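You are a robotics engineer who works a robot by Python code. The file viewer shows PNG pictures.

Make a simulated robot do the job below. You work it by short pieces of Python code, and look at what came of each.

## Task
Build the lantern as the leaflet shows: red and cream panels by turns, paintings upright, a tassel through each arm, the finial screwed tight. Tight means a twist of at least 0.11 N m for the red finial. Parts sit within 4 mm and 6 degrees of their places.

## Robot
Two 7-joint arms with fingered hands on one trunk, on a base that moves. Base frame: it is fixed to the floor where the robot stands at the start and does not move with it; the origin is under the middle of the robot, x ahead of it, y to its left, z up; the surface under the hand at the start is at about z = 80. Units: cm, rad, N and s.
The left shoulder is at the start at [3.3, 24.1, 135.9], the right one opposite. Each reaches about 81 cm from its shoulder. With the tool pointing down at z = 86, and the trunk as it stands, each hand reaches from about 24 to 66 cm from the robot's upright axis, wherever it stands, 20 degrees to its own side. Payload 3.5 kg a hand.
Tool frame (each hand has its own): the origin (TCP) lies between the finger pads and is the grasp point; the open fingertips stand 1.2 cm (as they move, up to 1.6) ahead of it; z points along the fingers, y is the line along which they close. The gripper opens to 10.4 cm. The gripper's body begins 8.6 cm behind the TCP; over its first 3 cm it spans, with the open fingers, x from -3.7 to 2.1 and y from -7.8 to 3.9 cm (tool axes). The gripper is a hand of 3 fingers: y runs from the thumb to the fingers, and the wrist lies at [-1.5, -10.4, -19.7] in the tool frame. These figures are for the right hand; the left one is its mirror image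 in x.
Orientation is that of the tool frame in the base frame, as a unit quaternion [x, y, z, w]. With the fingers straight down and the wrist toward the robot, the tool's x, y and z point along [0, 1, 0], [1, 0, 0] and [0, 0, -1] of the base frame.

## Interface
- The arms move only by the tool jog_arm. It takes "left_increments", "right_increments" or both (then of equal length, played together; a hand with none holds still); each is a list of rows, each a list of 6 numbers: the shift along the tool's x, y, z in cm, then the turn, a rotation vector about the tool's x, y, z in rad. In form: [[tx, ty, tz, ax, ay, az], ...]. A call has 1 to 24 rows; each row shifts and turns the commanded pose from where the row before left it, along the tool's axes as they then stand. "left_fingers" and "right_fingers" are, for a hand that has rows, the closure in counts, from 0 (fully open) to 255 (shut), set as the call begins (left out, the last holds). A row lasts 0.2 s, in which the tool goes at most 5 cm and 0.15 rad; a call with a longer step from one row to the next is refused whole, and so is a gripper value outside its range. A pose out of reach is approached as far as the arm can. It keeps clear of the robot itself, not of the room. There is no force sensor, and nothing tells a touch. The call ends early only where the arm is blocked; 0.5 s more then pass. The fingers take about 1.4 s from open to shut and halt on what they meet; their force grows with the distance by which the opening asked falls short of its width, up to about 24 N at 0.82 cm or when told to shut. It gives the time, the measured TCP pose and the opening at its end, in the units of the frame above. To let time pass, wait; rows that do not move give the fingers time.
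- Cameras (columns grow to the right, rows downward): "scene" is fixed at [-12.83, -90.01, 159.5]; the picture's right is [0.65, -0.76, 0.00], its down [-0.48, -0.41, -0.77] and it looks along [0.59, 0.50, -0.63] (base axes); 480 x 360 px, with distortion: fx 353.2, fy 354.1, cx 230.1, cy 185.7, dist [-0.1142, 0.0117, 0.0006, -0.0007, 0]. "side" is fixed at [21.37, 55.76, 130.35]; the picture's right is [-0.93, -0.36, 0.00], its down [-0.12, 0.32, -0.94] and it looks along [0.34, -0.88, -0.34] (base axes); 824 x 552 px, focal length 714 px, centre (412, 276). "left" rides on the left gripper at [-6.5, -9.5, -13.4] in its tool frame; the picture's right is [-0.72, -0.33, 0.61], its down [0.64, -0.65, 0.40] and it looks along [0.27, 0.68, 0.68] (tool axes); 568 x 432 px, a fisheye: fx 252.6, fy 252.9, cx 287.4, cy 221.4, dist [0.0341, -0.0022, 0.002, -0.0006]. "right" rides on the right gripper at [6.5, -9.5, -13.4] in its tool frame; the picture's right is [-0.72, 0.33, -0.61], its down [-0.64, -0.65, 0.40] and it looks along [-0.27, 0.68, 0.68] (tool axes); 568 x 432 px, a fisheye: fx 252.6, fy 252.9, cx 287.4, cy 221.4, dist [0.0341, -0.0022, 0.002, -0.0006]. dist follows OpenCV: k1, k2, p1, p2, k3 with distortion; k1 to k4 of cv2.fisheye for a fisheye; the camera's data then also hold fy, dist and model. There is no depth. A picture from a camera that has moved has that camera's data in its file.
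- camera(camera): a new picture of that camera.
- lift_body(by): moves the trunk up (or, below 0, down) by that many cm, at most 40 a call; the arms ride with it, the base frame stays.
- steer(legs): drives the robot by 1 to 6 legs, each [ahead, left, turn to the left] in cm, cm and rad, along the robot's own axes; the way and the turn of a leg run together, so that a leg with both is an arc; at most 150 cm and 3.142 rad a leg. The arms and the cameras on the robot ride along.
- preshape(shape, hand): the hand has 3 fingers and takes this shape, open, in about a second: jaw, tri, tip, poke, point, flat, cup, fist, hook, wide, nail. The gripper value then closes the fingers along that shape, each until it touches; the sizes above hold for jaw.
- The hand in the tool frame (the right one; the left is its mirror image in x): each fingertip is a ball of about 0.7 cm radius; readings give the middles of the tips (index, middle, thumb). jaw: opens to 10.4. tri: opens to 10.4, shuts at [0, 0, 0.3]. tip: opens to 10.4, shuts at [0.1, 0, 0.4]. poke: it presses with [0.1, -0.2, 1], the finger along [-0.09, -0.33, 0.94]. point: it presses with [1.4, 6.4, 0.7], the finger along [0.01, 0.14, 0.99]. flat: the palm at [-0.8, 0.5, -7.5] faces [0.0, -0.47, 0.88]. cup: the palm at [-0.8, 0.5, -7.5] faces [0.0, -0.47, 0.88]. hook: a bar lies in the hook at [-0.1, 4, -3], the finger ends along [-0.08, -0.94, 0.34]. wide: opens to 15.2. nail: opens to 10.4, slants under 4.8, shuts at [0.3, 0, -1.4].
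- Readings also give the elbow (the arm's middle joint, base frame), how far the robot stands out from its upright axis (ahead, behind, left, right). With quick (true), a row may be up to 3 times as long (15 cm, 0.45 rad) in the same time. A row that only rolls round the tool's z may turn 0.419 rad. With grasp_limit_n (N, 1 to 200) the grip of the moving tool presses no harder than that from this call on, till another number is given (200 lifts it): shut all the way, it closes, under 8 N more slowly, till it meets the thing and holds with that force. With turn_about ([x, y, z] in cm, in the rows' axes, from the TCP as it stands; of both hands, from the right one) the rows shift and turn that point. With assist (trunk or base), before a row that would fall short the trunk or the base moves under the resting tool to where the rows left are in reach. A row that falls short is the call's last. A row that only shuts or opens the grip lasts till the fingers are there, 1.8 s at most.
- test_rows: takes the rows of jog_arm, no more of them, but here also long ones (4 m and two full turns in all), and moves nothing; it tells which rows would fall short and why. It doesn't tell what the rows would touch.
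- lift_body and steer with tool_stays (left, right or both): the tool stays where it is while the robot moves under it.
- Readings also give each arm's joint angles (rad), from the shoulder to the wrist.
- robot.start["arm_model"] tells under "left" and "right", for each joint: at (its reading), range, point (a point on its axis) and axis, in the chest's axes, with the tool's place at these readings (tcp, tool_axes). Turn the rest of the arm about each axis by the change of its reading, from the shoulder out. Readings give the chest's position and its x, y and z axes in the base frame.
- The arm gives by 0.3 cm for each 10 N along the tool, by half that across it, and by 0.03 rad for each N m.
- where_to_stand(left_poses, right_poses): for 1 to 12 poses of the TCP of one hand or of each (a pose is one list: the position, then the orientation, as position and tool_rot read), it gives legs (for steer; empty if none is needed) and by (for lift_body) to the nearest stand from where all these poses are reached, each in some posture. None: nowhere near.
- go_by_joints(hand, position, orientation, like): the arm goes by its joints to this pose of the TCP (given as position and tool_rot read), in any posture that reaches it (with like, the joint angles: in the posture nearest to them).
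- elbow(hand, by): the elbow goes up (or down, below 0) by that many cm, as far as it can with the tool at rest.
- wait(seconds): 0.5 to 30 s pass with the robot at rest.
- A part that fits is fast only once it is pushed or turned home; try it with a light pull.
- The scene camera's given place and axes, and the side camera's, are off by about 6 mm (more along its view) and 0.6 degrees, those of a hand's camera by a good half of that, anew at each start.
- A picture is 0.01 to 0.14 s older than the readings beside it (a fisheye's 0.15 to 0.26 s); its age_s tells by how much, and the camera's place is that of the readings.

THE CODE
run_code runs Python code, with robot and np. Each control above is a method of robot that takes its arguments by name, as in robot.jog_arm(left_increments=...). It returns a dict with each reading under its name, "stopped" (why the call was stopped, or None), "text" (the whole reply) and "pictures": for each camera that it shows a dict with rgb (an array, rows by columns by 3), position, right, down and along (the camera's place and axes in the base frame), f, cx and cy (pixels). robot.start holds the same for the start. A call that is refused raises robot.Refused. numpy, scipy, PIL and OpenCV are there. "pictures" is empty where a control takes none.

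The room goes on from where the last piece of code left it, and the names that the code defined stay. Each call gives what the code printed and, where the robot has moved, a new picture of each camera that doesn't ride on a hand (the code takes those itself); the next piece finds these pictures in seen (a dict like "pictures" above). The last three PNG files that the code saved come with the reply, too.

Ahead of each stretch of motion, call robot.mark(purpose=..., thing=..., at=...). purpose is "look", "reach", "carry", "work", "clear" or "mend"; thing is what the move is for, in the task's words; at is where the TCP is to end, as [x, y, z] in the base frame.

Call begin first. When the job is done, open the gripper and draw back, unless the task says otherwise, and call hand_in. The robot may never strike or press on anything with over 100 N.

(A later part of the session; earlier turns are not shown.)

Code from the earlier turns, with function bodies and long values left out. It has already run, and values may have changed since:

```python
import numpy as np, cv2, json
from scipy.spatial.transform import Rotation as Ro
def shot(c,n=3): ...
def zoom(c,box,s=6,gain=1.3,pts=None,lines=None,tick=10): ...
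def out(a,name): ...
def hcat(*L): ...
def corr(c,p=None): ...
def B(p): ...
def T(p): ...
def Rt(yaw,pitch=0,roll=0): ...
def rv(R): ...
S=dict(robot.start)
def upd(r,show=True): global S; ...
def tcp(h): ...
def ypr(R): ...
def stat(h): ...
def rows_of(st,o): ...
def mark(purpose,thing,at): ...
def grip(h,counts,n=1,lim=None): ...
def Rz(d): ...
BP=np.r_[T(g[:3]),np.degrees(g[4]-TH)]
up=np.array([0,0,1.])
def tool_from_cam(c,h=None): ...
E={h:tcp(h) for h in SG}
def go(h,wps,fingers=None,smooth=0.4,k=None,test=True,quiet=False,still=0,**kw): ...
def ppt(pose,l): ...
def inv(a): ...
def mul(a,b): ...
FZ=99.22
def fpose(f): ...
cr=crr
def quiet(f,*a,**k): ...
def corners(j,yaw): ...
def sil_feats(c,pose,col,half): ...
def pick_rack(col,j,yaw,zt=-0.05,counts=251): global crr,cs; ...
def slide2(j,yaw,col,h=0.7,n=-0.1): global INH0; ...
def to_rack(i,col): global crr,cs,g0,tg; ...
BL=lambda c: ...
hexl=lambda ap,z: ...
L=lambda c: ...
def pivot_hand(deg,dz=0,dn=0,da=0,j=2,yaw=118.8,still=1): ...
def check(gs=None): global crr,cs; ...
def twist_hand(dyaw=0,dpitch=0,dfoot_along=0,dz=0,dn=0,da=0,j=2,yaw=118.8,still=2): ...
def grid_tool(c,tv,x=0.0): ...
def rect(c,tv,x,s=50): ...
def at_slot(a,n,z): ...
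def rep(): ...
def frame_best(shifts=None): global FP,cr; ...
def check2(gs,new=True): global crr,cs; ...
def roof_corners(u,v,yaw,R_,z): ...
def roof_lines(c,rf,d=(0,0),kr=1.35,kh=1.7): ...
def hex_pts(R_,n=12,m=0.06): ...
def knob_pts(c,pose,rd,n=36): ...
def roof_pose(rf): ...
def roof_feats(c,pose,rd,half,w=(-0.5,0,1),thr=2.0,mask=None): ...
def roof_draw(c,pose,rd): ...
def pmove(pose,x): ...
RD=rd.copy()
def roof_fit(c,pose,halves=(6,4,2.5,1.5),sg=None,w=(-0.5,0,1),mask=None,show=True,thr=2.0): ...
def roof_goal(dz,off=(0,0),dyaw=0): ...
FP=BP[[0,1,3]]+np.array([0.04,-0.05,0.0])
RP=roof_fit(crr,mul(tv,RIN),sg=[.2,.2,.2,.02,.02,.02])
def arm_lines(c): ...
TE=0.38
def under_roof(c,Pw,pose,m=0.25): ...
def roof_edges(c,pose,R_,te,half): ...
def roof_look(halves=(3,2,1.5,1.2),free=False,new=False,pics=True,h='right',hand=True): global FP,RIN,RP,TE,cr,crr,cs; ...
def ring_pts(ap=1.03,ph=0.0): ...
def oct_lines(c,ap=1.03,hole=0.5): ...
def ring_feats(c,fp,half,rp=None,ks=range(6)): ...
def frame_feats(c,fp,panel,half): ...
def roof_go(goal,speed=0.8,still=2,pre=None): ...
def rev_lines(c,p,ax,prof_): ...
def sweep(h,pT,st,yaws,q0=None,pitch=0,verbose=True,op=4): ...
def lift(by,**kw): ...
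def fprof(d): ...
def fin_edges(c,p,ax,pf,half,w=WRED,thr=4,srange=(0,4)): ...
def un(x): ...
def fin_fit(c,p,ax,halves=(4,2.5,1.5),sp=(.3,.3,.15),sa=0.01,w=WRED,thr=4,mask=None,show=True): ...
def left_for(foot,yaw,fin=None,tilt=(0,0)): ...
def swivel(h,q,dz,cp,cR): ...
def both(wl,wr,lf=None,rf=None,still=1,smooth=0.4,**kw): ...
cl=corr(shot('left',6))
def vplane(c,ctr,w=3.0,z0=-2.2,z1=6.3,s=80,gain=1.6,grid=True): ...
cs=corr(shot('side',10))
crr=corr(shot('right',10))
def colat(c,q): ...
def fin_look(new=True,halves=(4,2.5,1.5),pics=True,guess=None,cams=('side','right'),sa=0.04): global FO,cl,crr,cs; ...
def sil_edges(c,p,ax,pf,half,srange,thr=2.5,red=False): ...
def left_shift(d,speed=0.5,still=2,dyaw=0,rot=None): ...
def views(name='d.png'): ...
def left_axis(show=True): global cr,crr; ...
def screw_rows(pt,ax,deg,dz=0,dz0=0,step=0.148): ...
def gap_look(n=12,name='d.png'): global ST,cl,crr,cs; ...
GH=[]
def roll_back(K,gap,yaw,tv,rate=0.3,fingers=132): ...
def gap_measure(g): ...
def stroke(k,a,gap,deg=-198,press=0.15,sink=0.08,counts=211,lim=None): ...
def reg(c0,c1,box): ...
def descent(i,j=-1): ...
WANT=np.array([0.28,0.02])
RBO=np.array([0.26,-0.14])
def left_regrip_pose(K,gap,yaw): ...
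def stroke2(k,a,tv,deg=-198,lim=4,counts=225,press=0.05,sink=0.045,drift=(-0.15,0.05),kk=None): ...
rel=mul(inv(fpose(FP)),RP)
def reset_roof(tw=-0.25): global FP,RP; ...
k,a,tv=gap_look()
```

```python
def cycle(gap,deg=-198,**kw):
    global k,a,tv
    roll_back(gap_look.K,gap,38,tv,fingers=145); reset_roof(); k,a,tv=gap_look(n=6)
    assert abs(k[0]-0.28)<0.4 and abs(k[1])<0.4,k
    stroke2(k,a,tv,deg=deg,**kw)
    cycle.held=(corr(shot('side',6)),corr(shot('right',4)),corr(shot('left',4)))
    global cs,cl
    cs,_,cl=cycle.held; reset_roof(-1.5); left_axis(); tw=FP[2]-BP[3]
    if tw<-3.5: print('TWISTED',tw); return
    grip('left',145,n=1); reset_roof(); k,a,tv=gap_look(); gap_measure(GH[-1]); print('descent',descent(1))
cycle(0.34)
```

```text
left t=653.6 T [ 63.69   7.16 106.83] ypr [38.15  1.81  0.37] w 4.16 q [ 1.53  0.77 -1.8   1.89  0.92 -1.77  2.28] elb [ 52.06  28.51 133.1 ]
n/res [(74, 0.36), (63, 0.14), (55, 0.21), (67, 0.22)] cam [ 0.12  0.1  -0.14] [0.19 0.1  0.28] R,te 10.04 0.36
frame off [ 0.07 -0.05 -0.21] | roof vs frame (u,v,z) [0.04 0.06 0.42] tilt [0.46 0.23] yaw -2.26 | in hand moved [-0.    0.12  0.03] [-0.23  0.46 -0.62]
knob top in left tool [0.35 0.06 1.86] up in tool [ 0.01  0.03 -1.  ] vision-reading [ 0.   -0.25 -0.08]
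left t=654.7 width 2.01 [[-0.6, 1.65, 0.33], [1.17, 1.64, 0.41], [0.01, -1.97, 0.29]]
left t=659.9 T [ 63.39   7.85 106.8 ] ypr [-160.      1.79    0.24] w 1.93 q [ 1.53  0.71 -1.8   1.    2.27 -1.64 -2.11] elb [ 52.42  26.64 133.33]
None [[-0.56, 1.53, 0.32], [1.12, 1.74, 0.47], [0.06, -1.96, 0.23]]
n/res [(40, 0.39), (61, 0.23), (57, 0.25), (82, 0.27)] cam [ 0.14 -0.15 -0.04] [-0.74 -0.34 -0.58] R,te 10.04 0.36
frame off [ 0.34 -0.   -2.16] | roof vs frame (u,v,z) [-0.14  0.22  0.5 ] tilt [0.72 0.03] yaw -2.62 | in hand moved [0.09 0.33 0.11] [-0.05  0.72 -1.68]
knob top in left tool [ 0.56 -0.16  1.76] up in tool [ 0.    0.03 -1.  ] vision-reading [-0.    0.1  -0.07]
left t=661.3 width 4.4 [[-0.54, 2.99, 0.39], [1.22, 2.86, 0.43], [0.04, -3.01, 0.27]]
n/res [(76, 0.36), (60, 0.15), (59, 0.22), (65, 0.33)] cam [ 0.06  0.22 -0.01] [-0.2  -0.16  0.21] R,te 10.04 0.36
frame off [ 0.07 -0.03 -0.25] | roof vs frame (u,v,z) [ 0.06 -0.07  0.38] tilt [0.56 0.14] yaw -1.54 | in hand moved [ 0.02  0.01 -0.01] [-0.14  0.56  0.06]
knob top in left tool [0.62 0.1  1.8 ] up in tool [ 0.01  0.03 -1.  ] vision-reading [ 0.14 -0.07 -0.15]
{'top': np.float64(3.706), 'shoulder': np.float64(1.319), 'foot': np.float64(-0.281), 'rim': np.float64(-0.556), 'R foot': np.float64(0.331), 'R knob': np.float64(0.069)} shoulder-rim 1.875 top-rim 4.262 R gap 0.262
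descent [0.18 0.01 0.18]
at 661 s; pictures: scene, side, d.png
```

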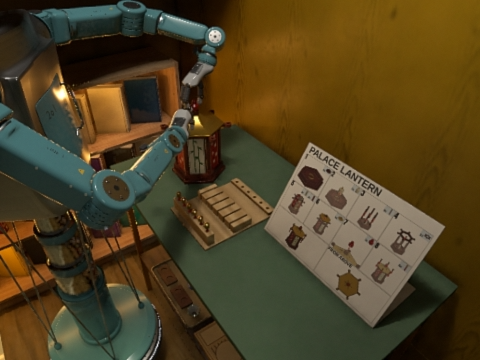

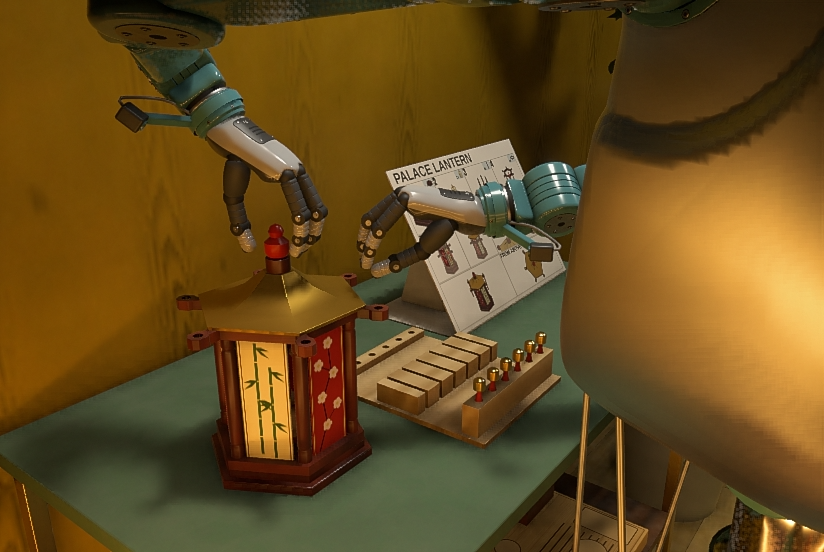

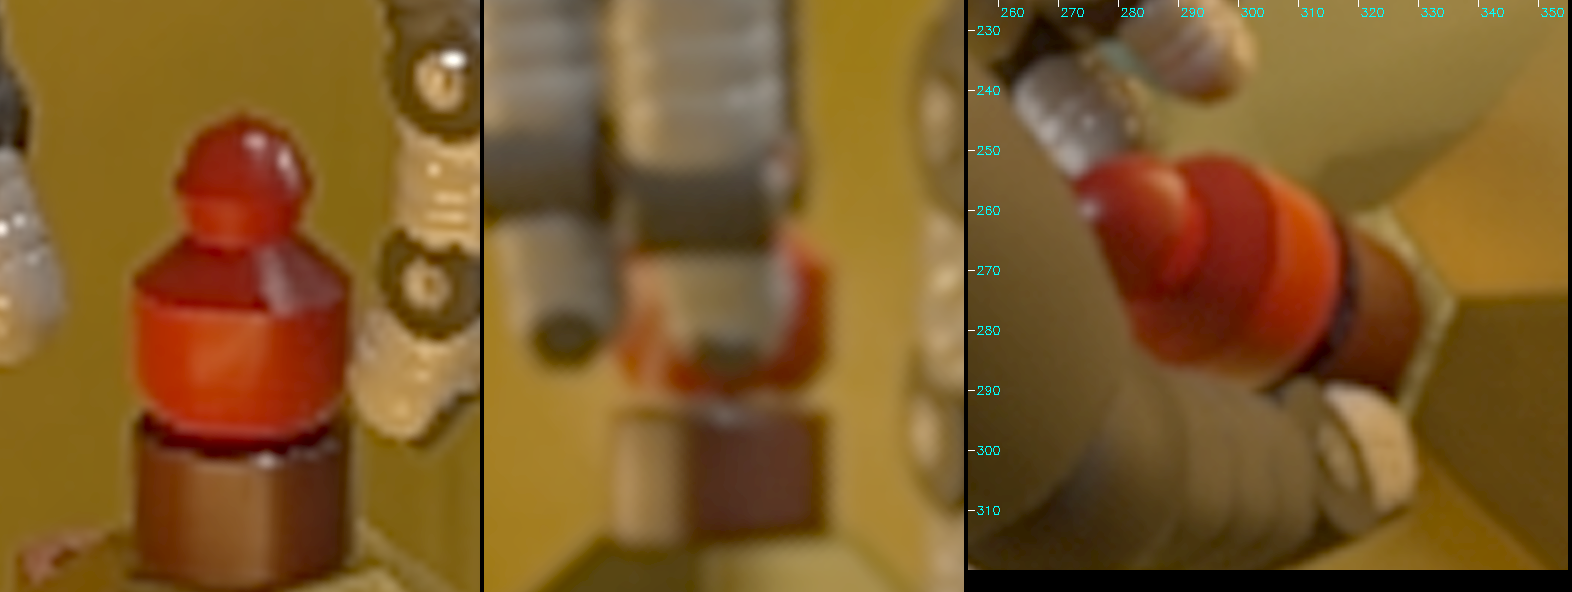

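```python
cycle(0.30,drift=(-0.25,0.0))
```

```text
left t=664.5 T [ 63.85   7.06 106.84] ypr [37.99  1.94  0.18] w 4.4 q [ 1.57  0.76 -1.84  1.89  0.94 -1.75  2.3 ] elb [ 52.37  28.19 134.31]
n/res [(74, 0.35), (63, 0.18), (52, 0.19), (70, 0.24)] cam [ 0.02  0.38 -0.13] [1.24 0.67 1.34] R,te 10.04 0.36
frame off [ 0.07 -0.03 -0.09] | roof vs frame (u,v,z) [0.03 0.04 0.42] tilt [0.52 0.19] yaw -2.06 | in hand moved [-0.01  0.12  0.03] [-0.19  0.52 -0.3 ]
knob top in left tool [ 0.45 -0.01  1.97] up in tool [ 0.01  0.04 -1.  ] vision-reading [-0.07 -0.2   0.01]
left t=665.6 width 2.47 [[-0.5, 1.75, 0.41], [1.11, 1.89, 0.41], [0.01, -2.01, 0.32]]
left t=671.0 T [ 63.14   7.79 106.82] ypr [-160.01    2.39    0.95] w 2.02 q [ 1.53  0.72 -1.79  1.02  2.27 -1.63 -2.11] elb [ 52.41  26.68 132.82]
None [[-0.58, 1.51, 0.37], [1.08, 1.84, 0.42], [0.03, -1.85, 0.28]]
n/res [(81, 0.39), (61, 0.13), (60, 0.26), (65, 0.34)] cam [0.18 0.32 0.03] [-0.06 -0.31 -0.06] R,te 10.04 0.36
frame off [ 0.1  -0.26 -1.92] | roof vs frame (u,v,z) [ 0.05 -0.08  0.38] tilt [0.7  0.12] yaw -1.37 | in hand moved [ 0.04 -0.24 -0.01] [-0.12  0.7  -0.19]
knob top in left tool [ 0.67 -0.06  1.76] up in tool [ 0.02  0.04 -1.  ] vision-reading [ 0.27 -0.22 -0.22]
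left t=672.4 width 4.26 [[-0.65, 2.86, 0.38], [1.04, 2.99, 0.36], [-0.1, -3.05, 0.31]]
n/res [(80, 0.35), (61, 0.16), (57, 0.2), (65, 0.3)] cam [0.06 0.26 0.02] [-0.08  0.12  0.13] R,te 10.04 0.36
frame off [ 0.07 -0.08 -0.43] | roof vs frame (u,v,z) [ 0.05 -0.08  0.4 ] tilt [0.39 0.26] yaw -1.46 | in hand moved [ 0.01 -0.04  0.01] [-0.26  0.39 -0.04]
knob top in left tool [ 0.49 -0.08  1.76] up in tool [ 0.02  0.04 -1.  ] vision-reading [ 0.22 -0.19 -0.19]
{'top': np.float64(3.656), 'shoulder': np.float64(1.269), 'foot': np.float64(-0.344), 'rim': np.float64(-0.519), 'R foot': np.float64(0.269), 'R knob': np.float64(0.106)} shoulder-rim 1.788 top-rim 4.175 R gap 0.163
descent [ 0.22 -0.01  0.23]
at 672 s; pictures: scene, side, d.png
```

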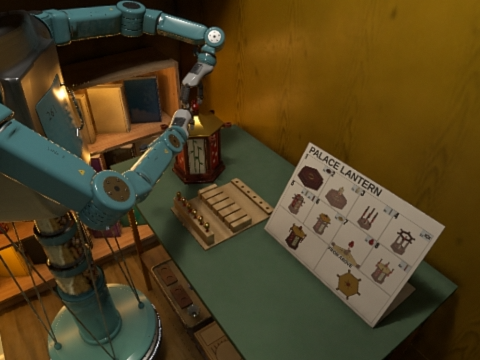

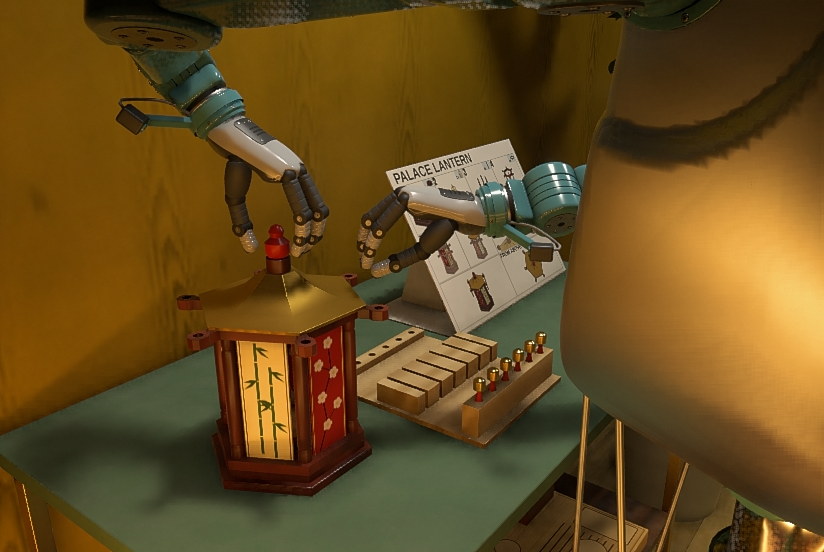

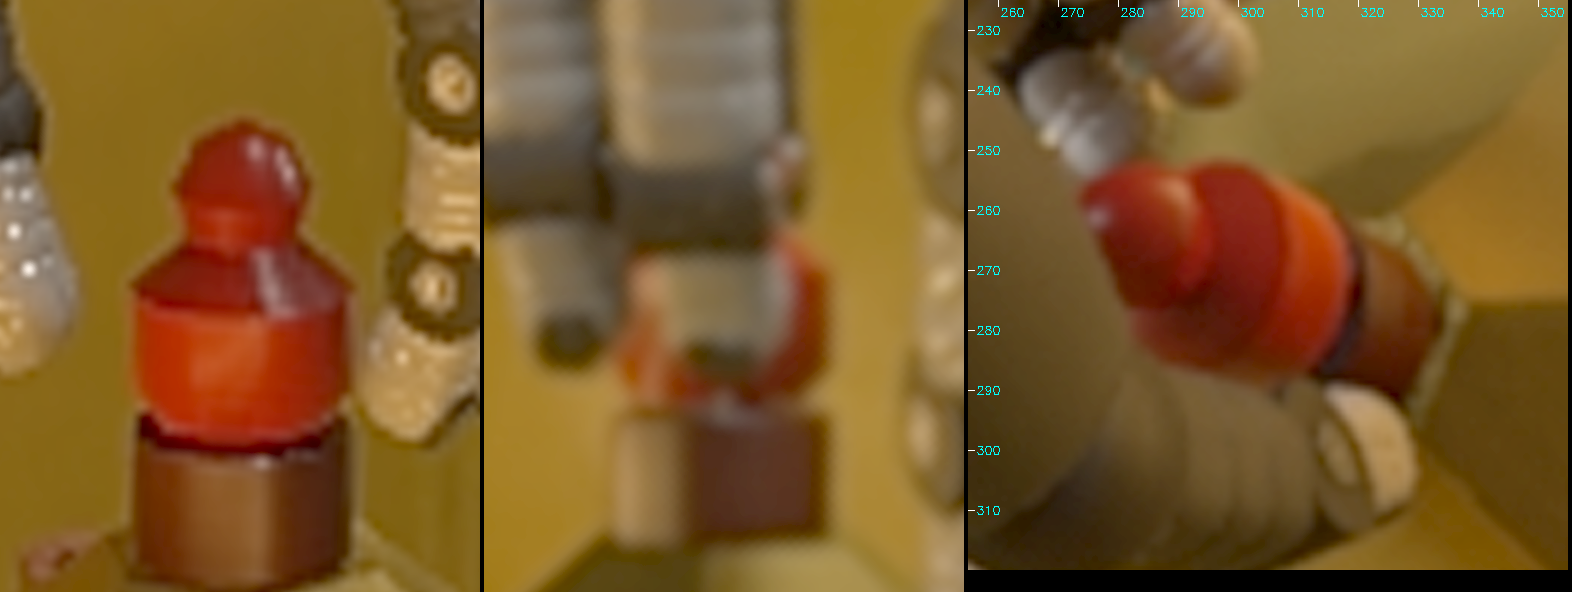

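```python
print(S['right_fingertips'], S['right_gripper_width'])
pr=tcp('right'); tips=np.array(S['right_fingertips']); print(T(ppt(pr,tips)))
roof_look(hand=False,pics=False) ; tvr=tool_from_cam(cr); print('vision',T(tvr[0]),ypr(tvr[1]),T(ppt(tvr,tips)))
out(hcat(zoom(crr,(150,150,330,330),5,1.7,lines=roof_draw(cr,RP,RD)),zoom(cs,(250,200,420,350),5,1.6,lines=roof_draw(cs,RP,RD))),'a.png')
```

```text
[[0.63, 0.88, 0.42], [-1.15, 0.84, 0.43], [-0.01, -0.88, 0.3]] 0.28
[[ 56.32   0.32 103.99]
 [ 57.5   -1.01 103.94]
 [ 55.76  -1.04 102.83]]
n/res [(26, 0.23), (62, 0.14), (47, 0.25), (66, 0.24)] cam [-0.12 -0.12  0.03] [-0.19  0.01 -0.41] R,te 10.04 0.36
frame off [ 0.06 -0.09 -0.45] | roof vs frame (u,v,z) [0.02 0.05 0.43] tilt [ 0.33 -0.04] yaw -0.62 | in hand moved [-0.03  0.11  0.03] [ 0.3  -0.06  0.83]
vision [ 56.03  -0.75 103.6 ] [42.36 44.75 -0.32] [[ 56.29   0.33 103.92]
 [ 57.47  -1.   103.89]
 [ 55.74  -1.04 102.77]]
at 672 s; pictures: a.png
```

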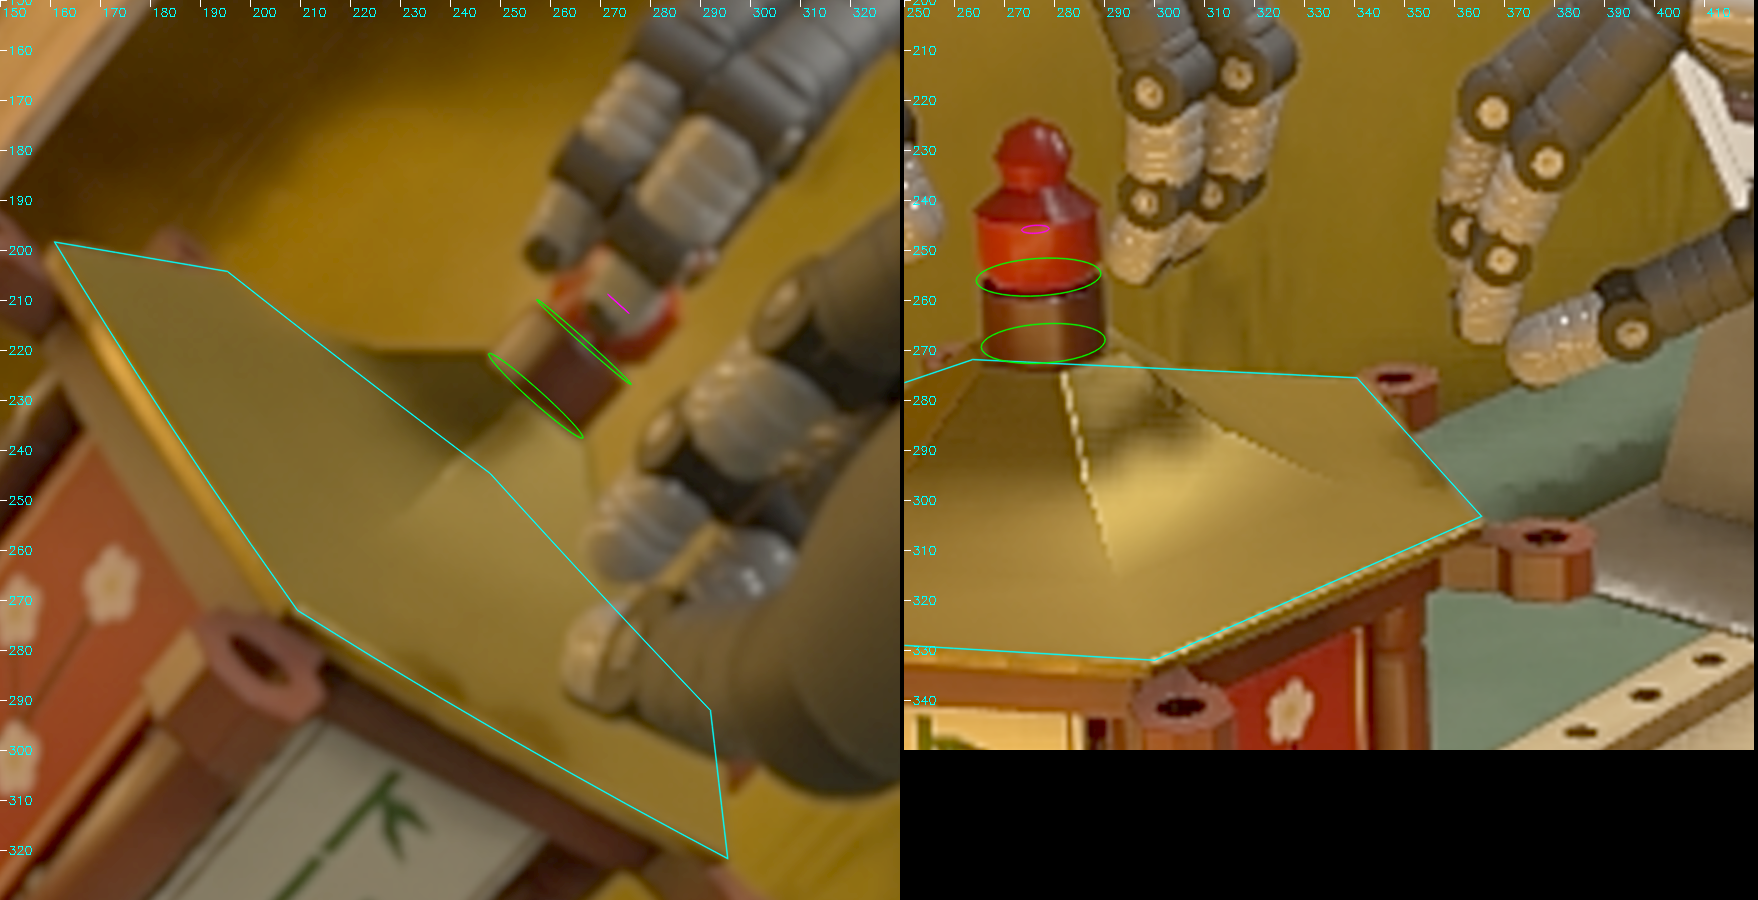

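```python
th=np.array([-0.01,-0.88,0.3]); R_=tvr[1]
SP=np.array([63.48-7.5*np.cos(np.radians(54)),7.15-7.5*np.sin(np.radians(54)),100.73])
tgt=SP-T(R_@th); print(tgt)
mark('reach','roof (steady the lantern)',tgt)
E['right']=tvr
go('right',[(tgt+[-0.6,-0.5,1.3],R_,1.5,0.05),(tgt+[0,0,0.35],R_,0.6,0.05)],smooth=0.3,still=2,k=0)
crr=corr(shot('right',6)); cs=corr(shot('side',8)); reset_roof(); roof_look(hand=False,pics=False); tvr=tool_from_cam(cr); tips=np.array(S['right_fingertips']); print('vision',T(tvr[0]),ypr(tvr[1]),T(ppt(tvr,tips)),tips)
out(hcat(zoom(crr,(150,150,330,330),5,1.7,lines=roof_draw(cr,RP,RD)),zoom(cs,(250,200,420,350),5,1.6,lines=roof_draw(cs,RP,RD))),'a.png')
```

```text
[ 59.37   1.37 101.56]
right t=674.0 aim [ 59.37   1.37 101.91] read-aim [0.02 0.04 0.12] [0.42 0.19 0.12] w 0.26 q [ 0.86  0.04 -1.42  1.18  0.13  0.05  0.71] elb [ 22.68 -29.56 115.67]
n/res [(20, 0.2), (52, 0.15), (50, 0.14), (64, 0.29)] cam [-0.09 -0.01  0.26] [-0.19  0.11 -0.16] R,te 10.04 0.36
frame off [ 0.11 -0.05 -0.36] | roof vs frame (u,v,z) [ 0.1  -0.06  0.36] tilt [ 0.23 -0.06] yaw -0.69 | in hand moved [ 0.1  -0.01 -0.03] [0.07 0.23 0.8 ]
vision [ 59.58   1.43 101.85] [42.   44.89  0.07] [[ 59.84   2.52 102.18]
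 [ 61.01   1.18 102.14]
 [ 59.31   1.27 101.  ]] [[ 0.63  0.88  0.42]
 [-1.15  0.84  0.43]
 [ 0.06 -0.82  0.39]]
at 674 s; pictures: scene, side, a.png
```

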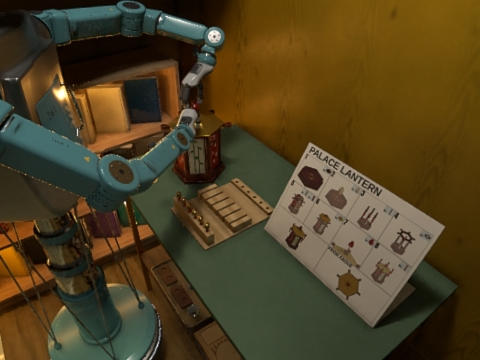

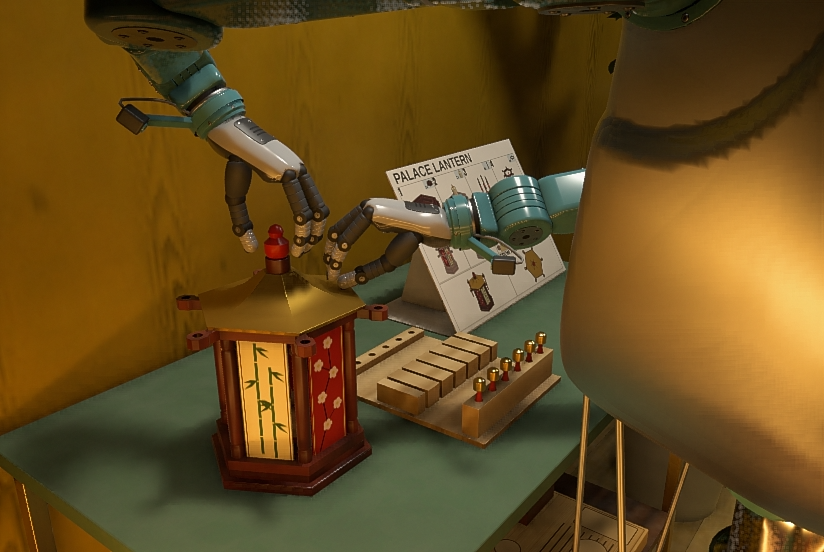

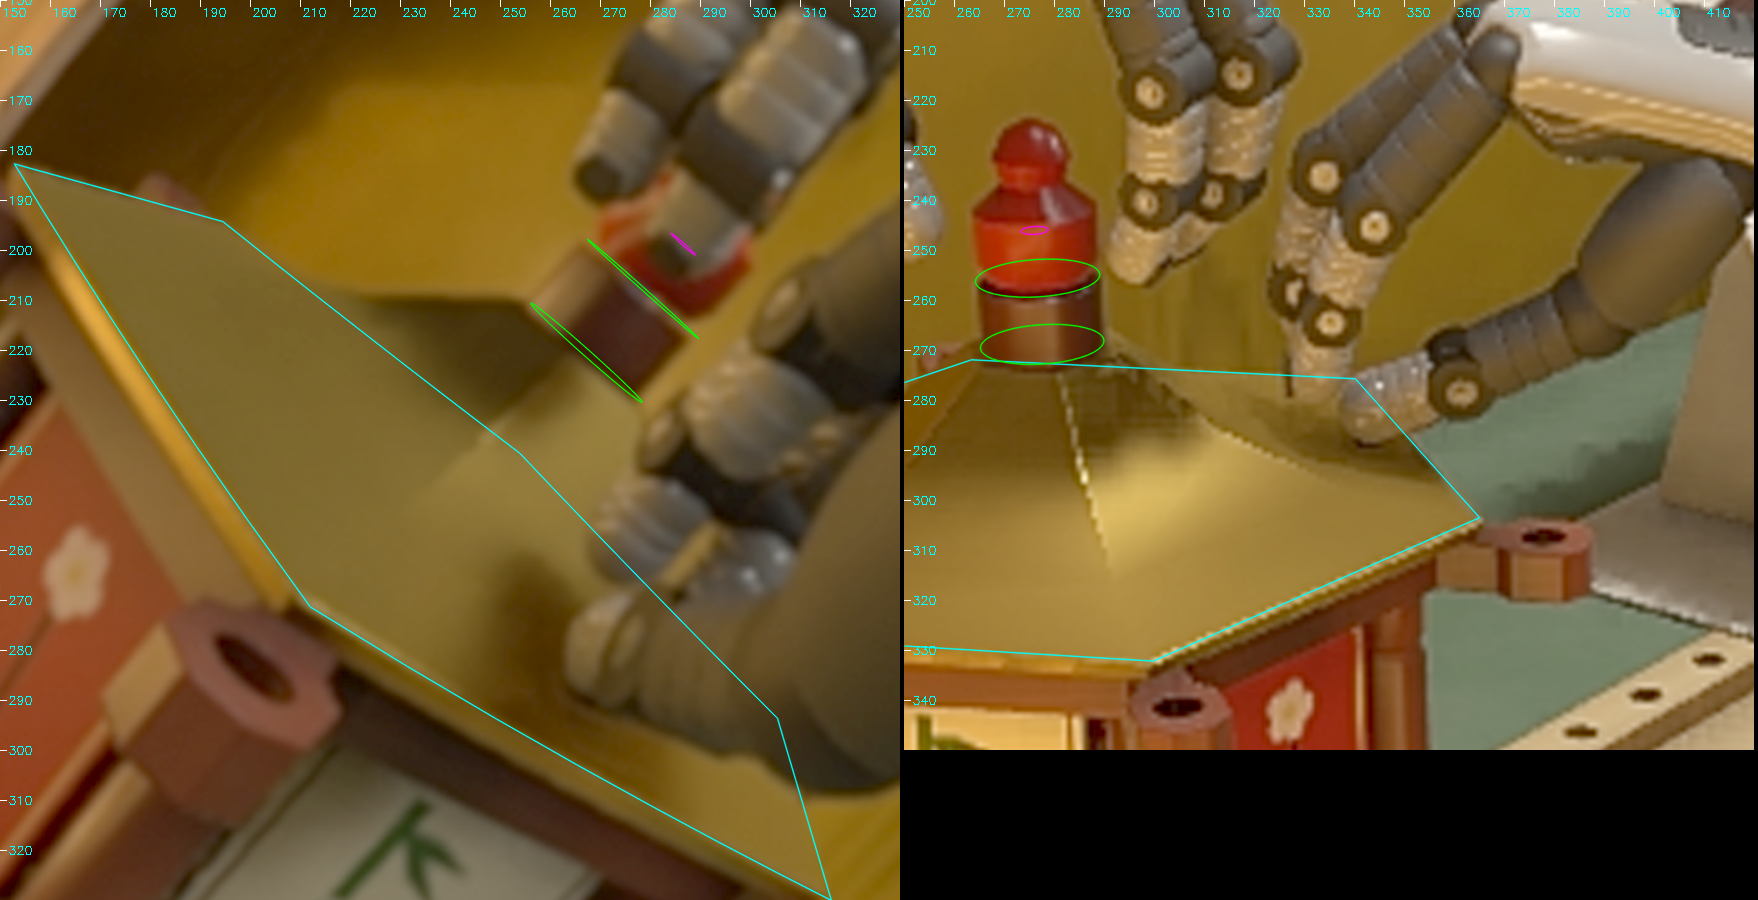

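```python
mark('work','roof (steady the lantern)',tgt)
e=tcp('right'); E['right']=e
go('right',[(T(e[0])+[-0.03,-0.04,-0.3],e[1],0.2,0.05)],smooth=0.2,still=2,k=0)
crr=corr(shot('right',6)); cs=corr(shot('side',8)); reset_roof(); roof_look(hand=False,pics=False); tvr=tool_from_cam(cr); tips=np.array(S['right_fingertips']); print('vision',T(tvr[0]),ypr(tvr[1]),T(ppt(tvr,tips)),tips)
out(hcat(zoom(crr,(150,150,330,330),5,1.7,lines=roof_draw(cr,RP,RD)),zoom(cs,(250,200,420,350),5,1.6,lines=roof_draw(cs,RP,RD))),'a.png')
```

```text
right t=675.4 aim [ 59.35   1.37 101.73] read-aim [-0.06  0.    0.22] [0.12 0.03 0.15] w 0.16 q [ 0.86  0.04 -1.42  1.18  0.12  0.06  0.71] elb [ 22.85 -29.76 115.38]
n/res [(21, 0.59), (52, 0.15), (46, 0.17), (66, 0.25)] cam [-0.04  0.01  0.  ] [-0.27  0.03 -0.46] R,te 10.04 0.36
frame off [ 0.11 -0.03 -0.44] | roof vs frame (u,v,z) [0.08 0.03 0.41] tilt [0.33 0.01] yaw -0.59 | in hand moved [0.08 0.11 0.02] [-0.    0.33  0.81]
vision [ 59.4    1.4  101.88] [42.23 44.92 -0.24] [[ 59.66   2.48 102.2 ]
 [ 60.84   1.15 102.17]
 [ 59.16   1.2  101.21]] [[ 0.63  0.88  0.42]
 [-1.15  0.84  0.43]
 [ 0.02 -0.69  0.25]]
at 675 s; pictures: scene, side, a.png
```

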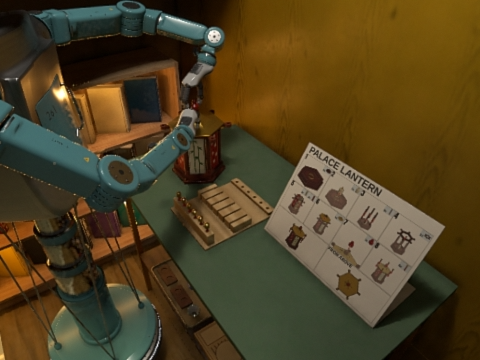

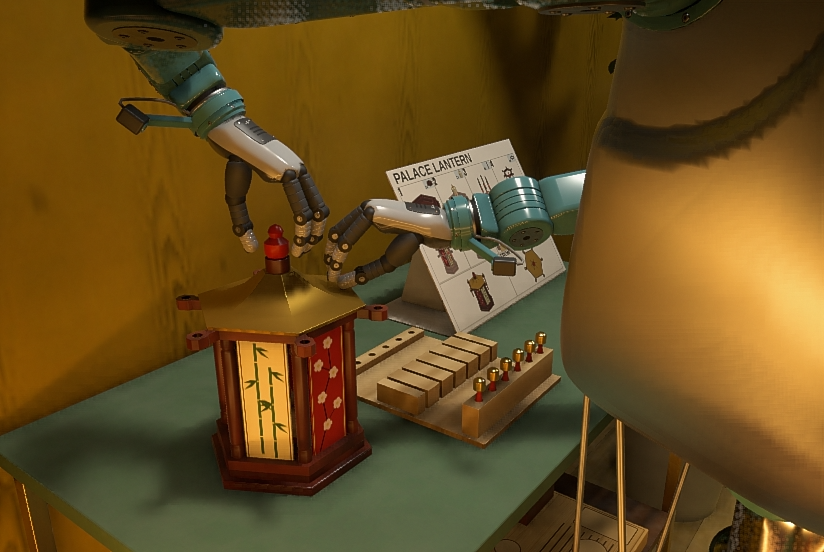

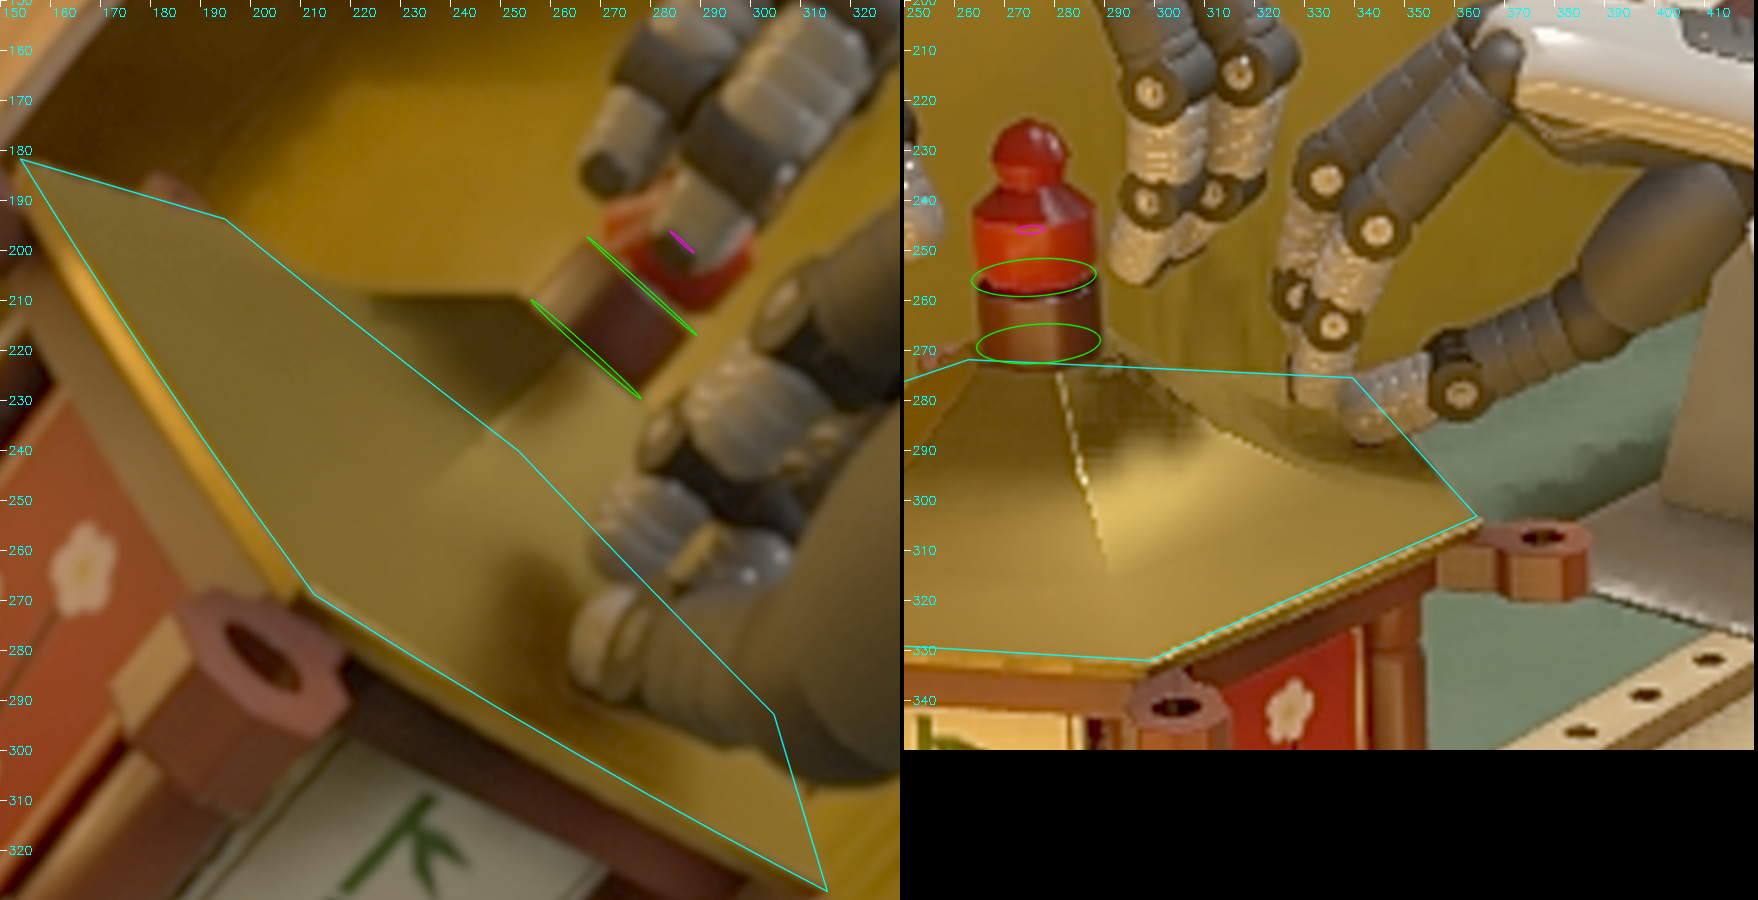

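```python
mark('work','finial',[63.6,7.4,106.8])
k,a,tv=gap_look(); gap_measure(GH[-1]); print('descent',descent(1))
cycle(0.25,drift=(-0.2,0.05)); stat('right')
```

```text
n/res [(79, 0.37), (50, 0.16), (57, 0.18), (63, 0.3)] cam [-0.01  0.24  0.02] [-0.24 -0.18  0.14] R,te 10.04 0.36
frame off [ 0.12 -0.01 -0.39] | roof vs frame (u,v,z) [ 0.05 -0.07  0.39] tilt [0.43 0.16] yaw -1.33 | in hand moved [-0.01 -0.08 -0.02] [-0.16  0.09 -0.69]
knob top in left tool [ 0.48 -0.18  1.77] up in tool [ 0.02  0.04 -1.  ] vision-reading [ 0.22 -0.16 -0.19]
{'top': np.float64(3.669), 'shoulder': np.float64(1.244), 'foot': np.float64(-0.344), 'rim': np.float64(-0.556), 'R foot': np.float64(0.331), 'R knob': np.float64(0.081)} shoulder-rim 1.800 top-rim 4.225 R gap 0.250
descent [0.23 0.01 0.21]
left t=679.0 T [ 63.71   7.12 106.83] ypr [37.99  2.29  0.28] w 4.34 q [ 1.59  0.76 -1.87  1.9   0.94 -1.75  2.3 ] elb [ 52.27  28.25 134.55]
n/res [(70, 0.38), (53, 0.13), (48, 0.15), (67, 0.21)] cam [ 0.19  0.02 -0.15] [-0.03  0.16  0.1 ] R,te 10.04 0.36
frame off [ 0.05 -0.03 -0.26] | roof vs frame (u,v,z) [0.03 0.06 0.42] tilt [0.4  0.26] yaw -2.06 | in hand moved [-0.03  0.13  0.03] [-0.26  0.4  -0.47]
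knob top in left tool [ 0.38 -0.06  1.97] up in tool [ 0.    0.04 -1.  ] vision-reading [ 0.04 -0.15  0.03]
left t=680.0 width 2.2 [[-0.6, 1.67, 0.4], [1.07, 1.91, 0.39], [0.0, -1.93, 0.27]]
left t=685.5 T [ 63.24   7.78 106.71] ypr [-160.16    2.11    0.07] w 2.05 q [ 1.54  0.7  -1.81  1.    2.28 -1.64 -2.11] elb [ 52.47  26.47 133.23]
None [[-0.47, 1.49, 0.43], [1.09, 1.7, 0.46], [0.0, -1.93, 0.27]]
n/res [(86, 0.37), (50, 0.43), (59, 0.19), (68, 0.32)] cam [ 0.1   0.46 -0.03] [ 0.11 -0.06  0.47] R,te 10.04 0.36
frame off [ 0.35 -0.   -1.39] | roof vs frame (u,v,z) [ 0.05 -0.09  0.39] tilt [ 0.24 -0.16] yaw -1.45 | in hand moved [0.29 0.02 0.  ] [0.16 0.24 0.26]
knob top in left tool [ 0.6  -0.17  1.74] up in tool [ 0.01  0.04 -1.  ] vision-reading [ 0.31 -0.1  -0.1 ]
left t=687.1 width 4.47 [[-0.62, 2.88, 0.43], [1.22, 2.92, 0.36], [0.05, -3.14, 0.23]]
n/res [(82, 0.33), (51, 0.19), (56, 0.15), (65, 0.4)] cam [ 0.01  0.34 -0.01] [-0.11 -0.04  0.15] R,te 10.04 0.36
frame off [ 0.32  0.13 -0.92] | roof vs frame (u,v,z) [ 0.04 -0.08  0.38] tilt [0.55 0.16] yaw -1.47 | in hand moved [ 0.26  0.16 -0.01] [-0.16  0.55 -0.54]
knob top in left tool [ 0.39 -0.3   1.84] up in tool [ 0.    0.04 -1.  ] vision-reading [ 0.23 -0.16 -0.11]
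{'top': np.float64(3.606), 'shoulder': np.float64(1.194), 'foot': np.float64(-0.356), 'rim': np.float64(-0.556), 'R foot': np.float64(0.106), 'R knob': np.float64(0.256)} shoulder-rim 1.750 top-rim 4.162 R gap -0.150
descent [0.26 0.01 0.25]
right t=687.1 T [ 59.34   1.45 101.96] ypr [42.01 44.98  0.38] w 0.24 q [ 0.86  0.03 -1.42  1.18  0.12  0.06  0.71] elb [ 22.71 -29.97 115.45]
at 687 s; pictures: scene, side, d.png
```

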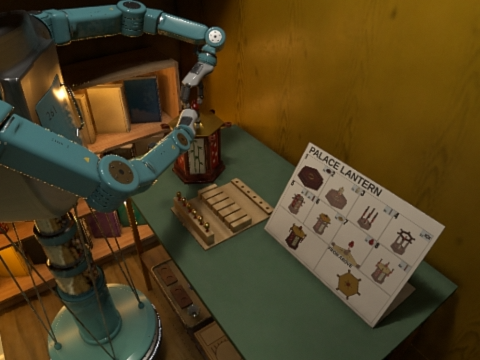

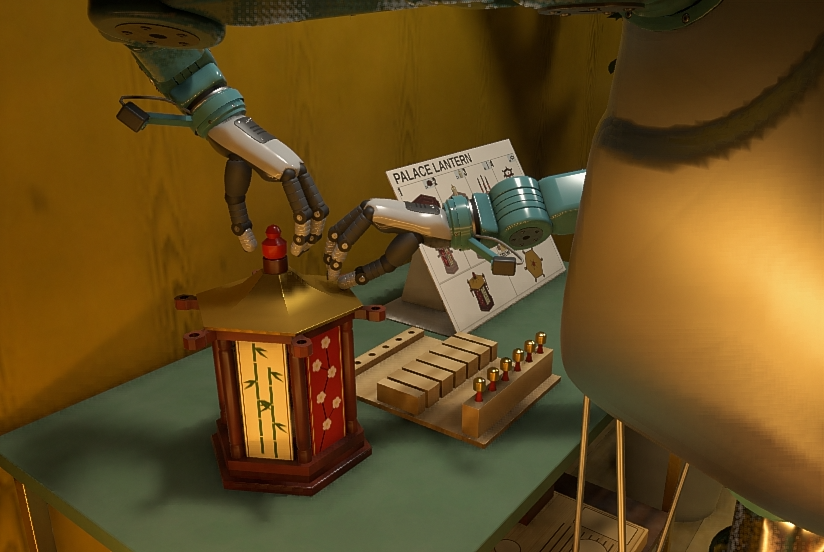

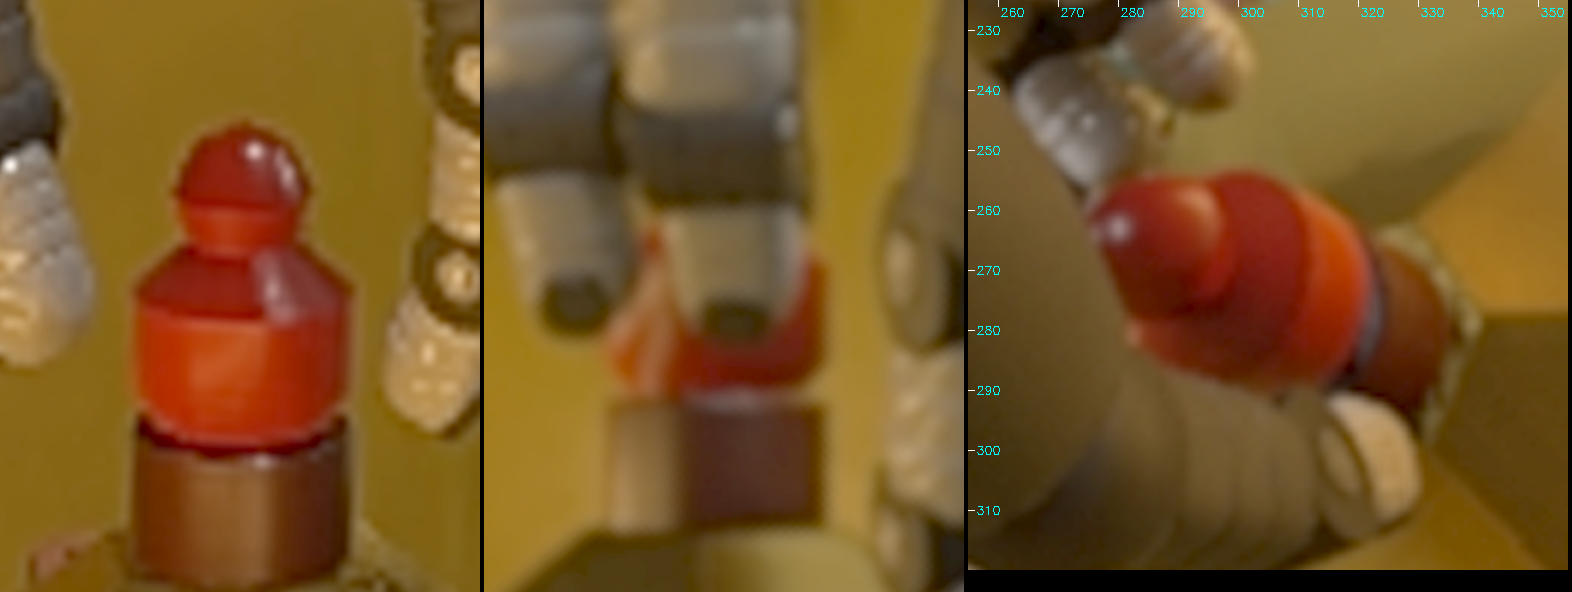

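```python
np.set_printoptions(precision=3,suppress=True)
print('descent',descent(1))
cycle(0.2,drift=(-0.55,-0.1)); stat('right')
np.set_printoptions(precision=2,suppress=True)
```

```text
descent [0.261 0.009 0.252]
left t=690.7 T [ 63.86    7.379 106.73 ] ypr [37.736  1.971  0.346] w 4.51 q [ 1.574  0.77  -1.862  1.892  0.935 -1.733  2.293] elb [ 52.094  28.421 134.65 ]
n/res [(73, 0.33), (54, 0.16), (50, 0.16), (70, 0.26)] cam [ 0.154  0.053 -0.025] [-0.129  0.056 -0.078] R,te 10.04 0.36
frame off [ 0.274  0.113 -0.873] | roof vs frame (u,v,z) [0.034 0.036 0.4  ] tilt [0.293 0.12 ] yaw -1.83 | in hand moved [0.198 0.259 0.01 ] [-0.122  0.292 -0.853]
knob top in left tool [ 0.241 -0.031  1.788] up in tool [ 0.004  0.034 -0.999] vision-reading [ 0.022 -0.191 -0.073]
left t=691.8 width 2.16 [[-0.56, 1.79, 0.39], [1.13, 1.71, 0.39], [0.02, -1.92, 0.27]]
left t=697.2 T [ 62.966   7.938 106.63 ] ypr [-160.071    2.19    -0.015] w 1.89 q [ 1.531  0.707 -1.817  1.007  2.281 -1.634 -2.114] elb [ 52.408  26.383 133.33 ]
None [[-0.55, 1.46, 0.27], [1.09, 1.36, 0.36], [-0.45, -1.4, 0.12]]
n/res [(80, 0.34), (21, 0.23), (49, 0.26), (26, 0.4)] cam [ 0.221  0.071 -0.006] [ 0.038 -0.377 -0.254] R,te 10.04 0.36
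frame off [ 0.583 -0.337 -2.186] | roof vs frame (u,v,z) [-0.16  -0.015  0.317] tilt [-0.953  0.585] yaw -1.13 | in hand moved [ 0.313 -0.243 -0.073] [-0.583 -0.954 -0.219]
knob top in left tool [ 1.083 -0.339  1.596] up in tool [ 0.004  0.047 -0.999] vision-reading [ 0.168 -0.061 -0.237]
left t=698.6 width 4.44 [[-0.58, 2.95, 0.38], [1.08, 2.93, 0.46], [0.03, -3.08, 0.24]]
n/res [(80, 0.47), (57, 0.21), (59, 0.21), (70, 0.37)] cam [0.051 0.294 0.006] [-0.144 -0.238  0.069] R,te 10.04 0.36
frame off [ 0.392  0.015 -0.099] | roof vs frame (u,v,z) [ 0.05  -0.065  0.405] tilt [0.467 0.076] yaw -1.44 | in hand moved [0.333 0.06  0.015] [-0.074  0.467  0.308]
knob top in left tool [ 0.549 -0.464  1.573] up in tool [ 0.01   0.036 -0.999] vision-reading [ 0.173 -0.066 -0.162]
{'top': np.float64(3.581), 'shoulder': np.float64(1.156), 'foot': np.float64(-0.406), 'rim': np.float64(-0.531), 'R foot': np.float64(0.106), 'R knob': np.float64(0.219)} shoulder-rim 1.687 top-rim 4.112 R gap -0.113
descent [ 0.247 -0.023  0.27 ]
right t=698.6 T [ 59.348   1.428 102.04 ] ypr [42.002 45.222  0.234] w 0.27 q [ 0.855  0.03  -1.419  1.164  0.12   0.07   0.705] elb [ 22.648 -29.892 115.47 ]
at 699 s; pictures: scene, side, d.png
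```

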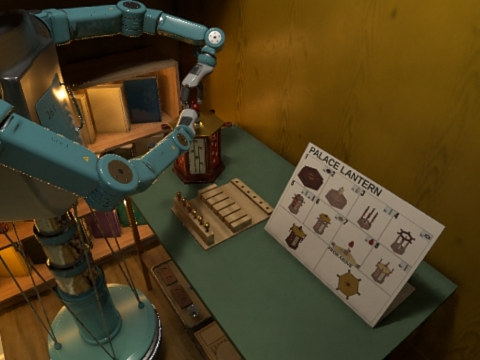

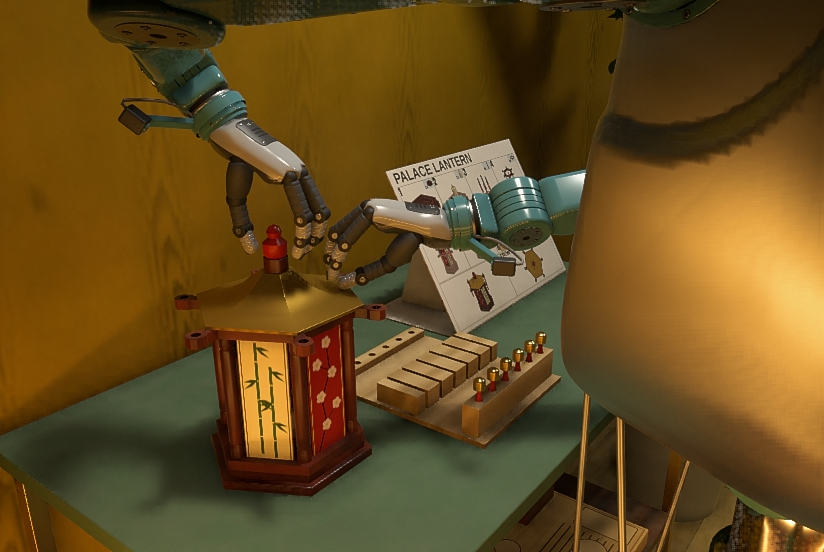

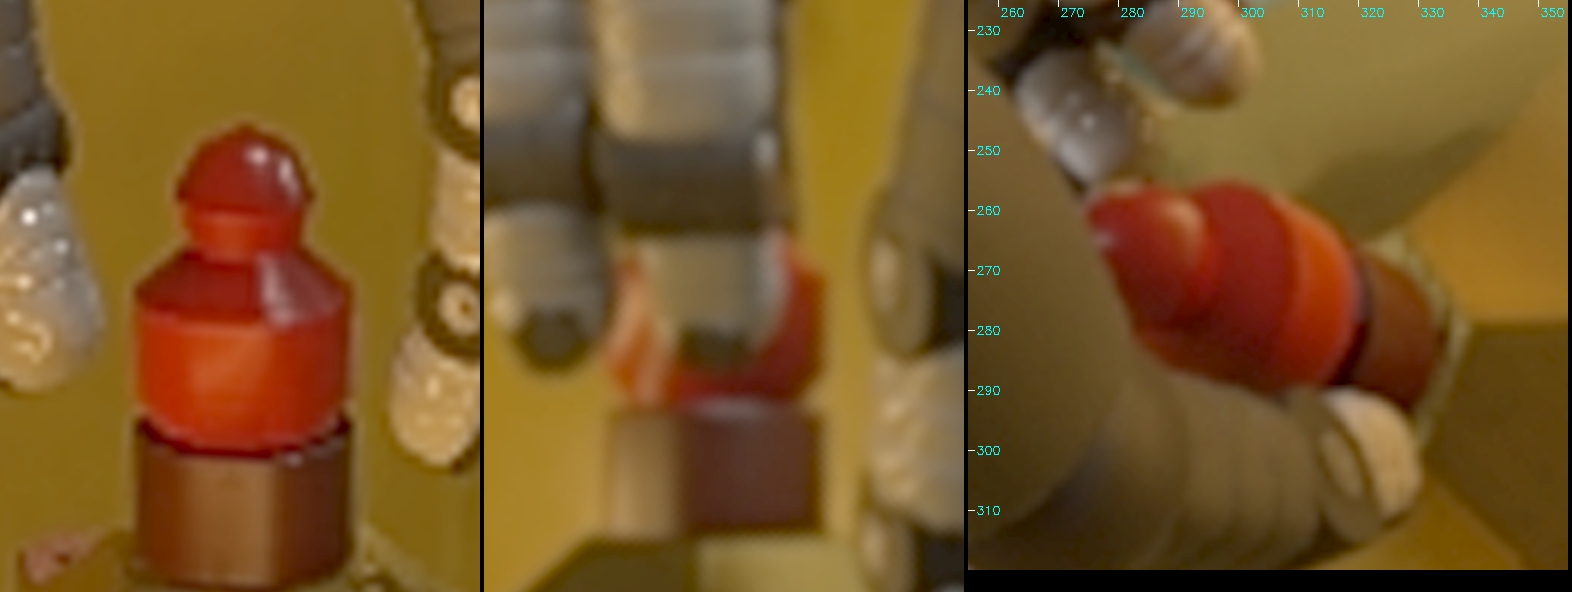

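```python
h=cycle.held
out(hcat(zoom(h[0],(165,200,400,500),3,1.6),zoom(cs,(165,200,400,500),3,1.6)),'a.png')
out(hcat(zoom(h[1],(150,150,330,330),4,1.7),zoom(h[2],(240,210,380,350),5,1.7)),'b.png')
for box in [(205,440,260,495),(290,455,330,498),(335,425,378,475)]: print(box,reg(GH[1][0],cs,box)/8.5,reg(GH[1][0],h[0],box)/8.5)
```

```text
(205, 440, 260, 495) [-0.01  0.  ] [-0.01 -0.01]
(290, 455, 330, 498) [-0.02 -0.01] [-0.02 -0.  ]
(335, 425, 378, 475) [-0.03  0.01] [-0.02  0.01]
at 699 s; pictures: a.png, b.png
```

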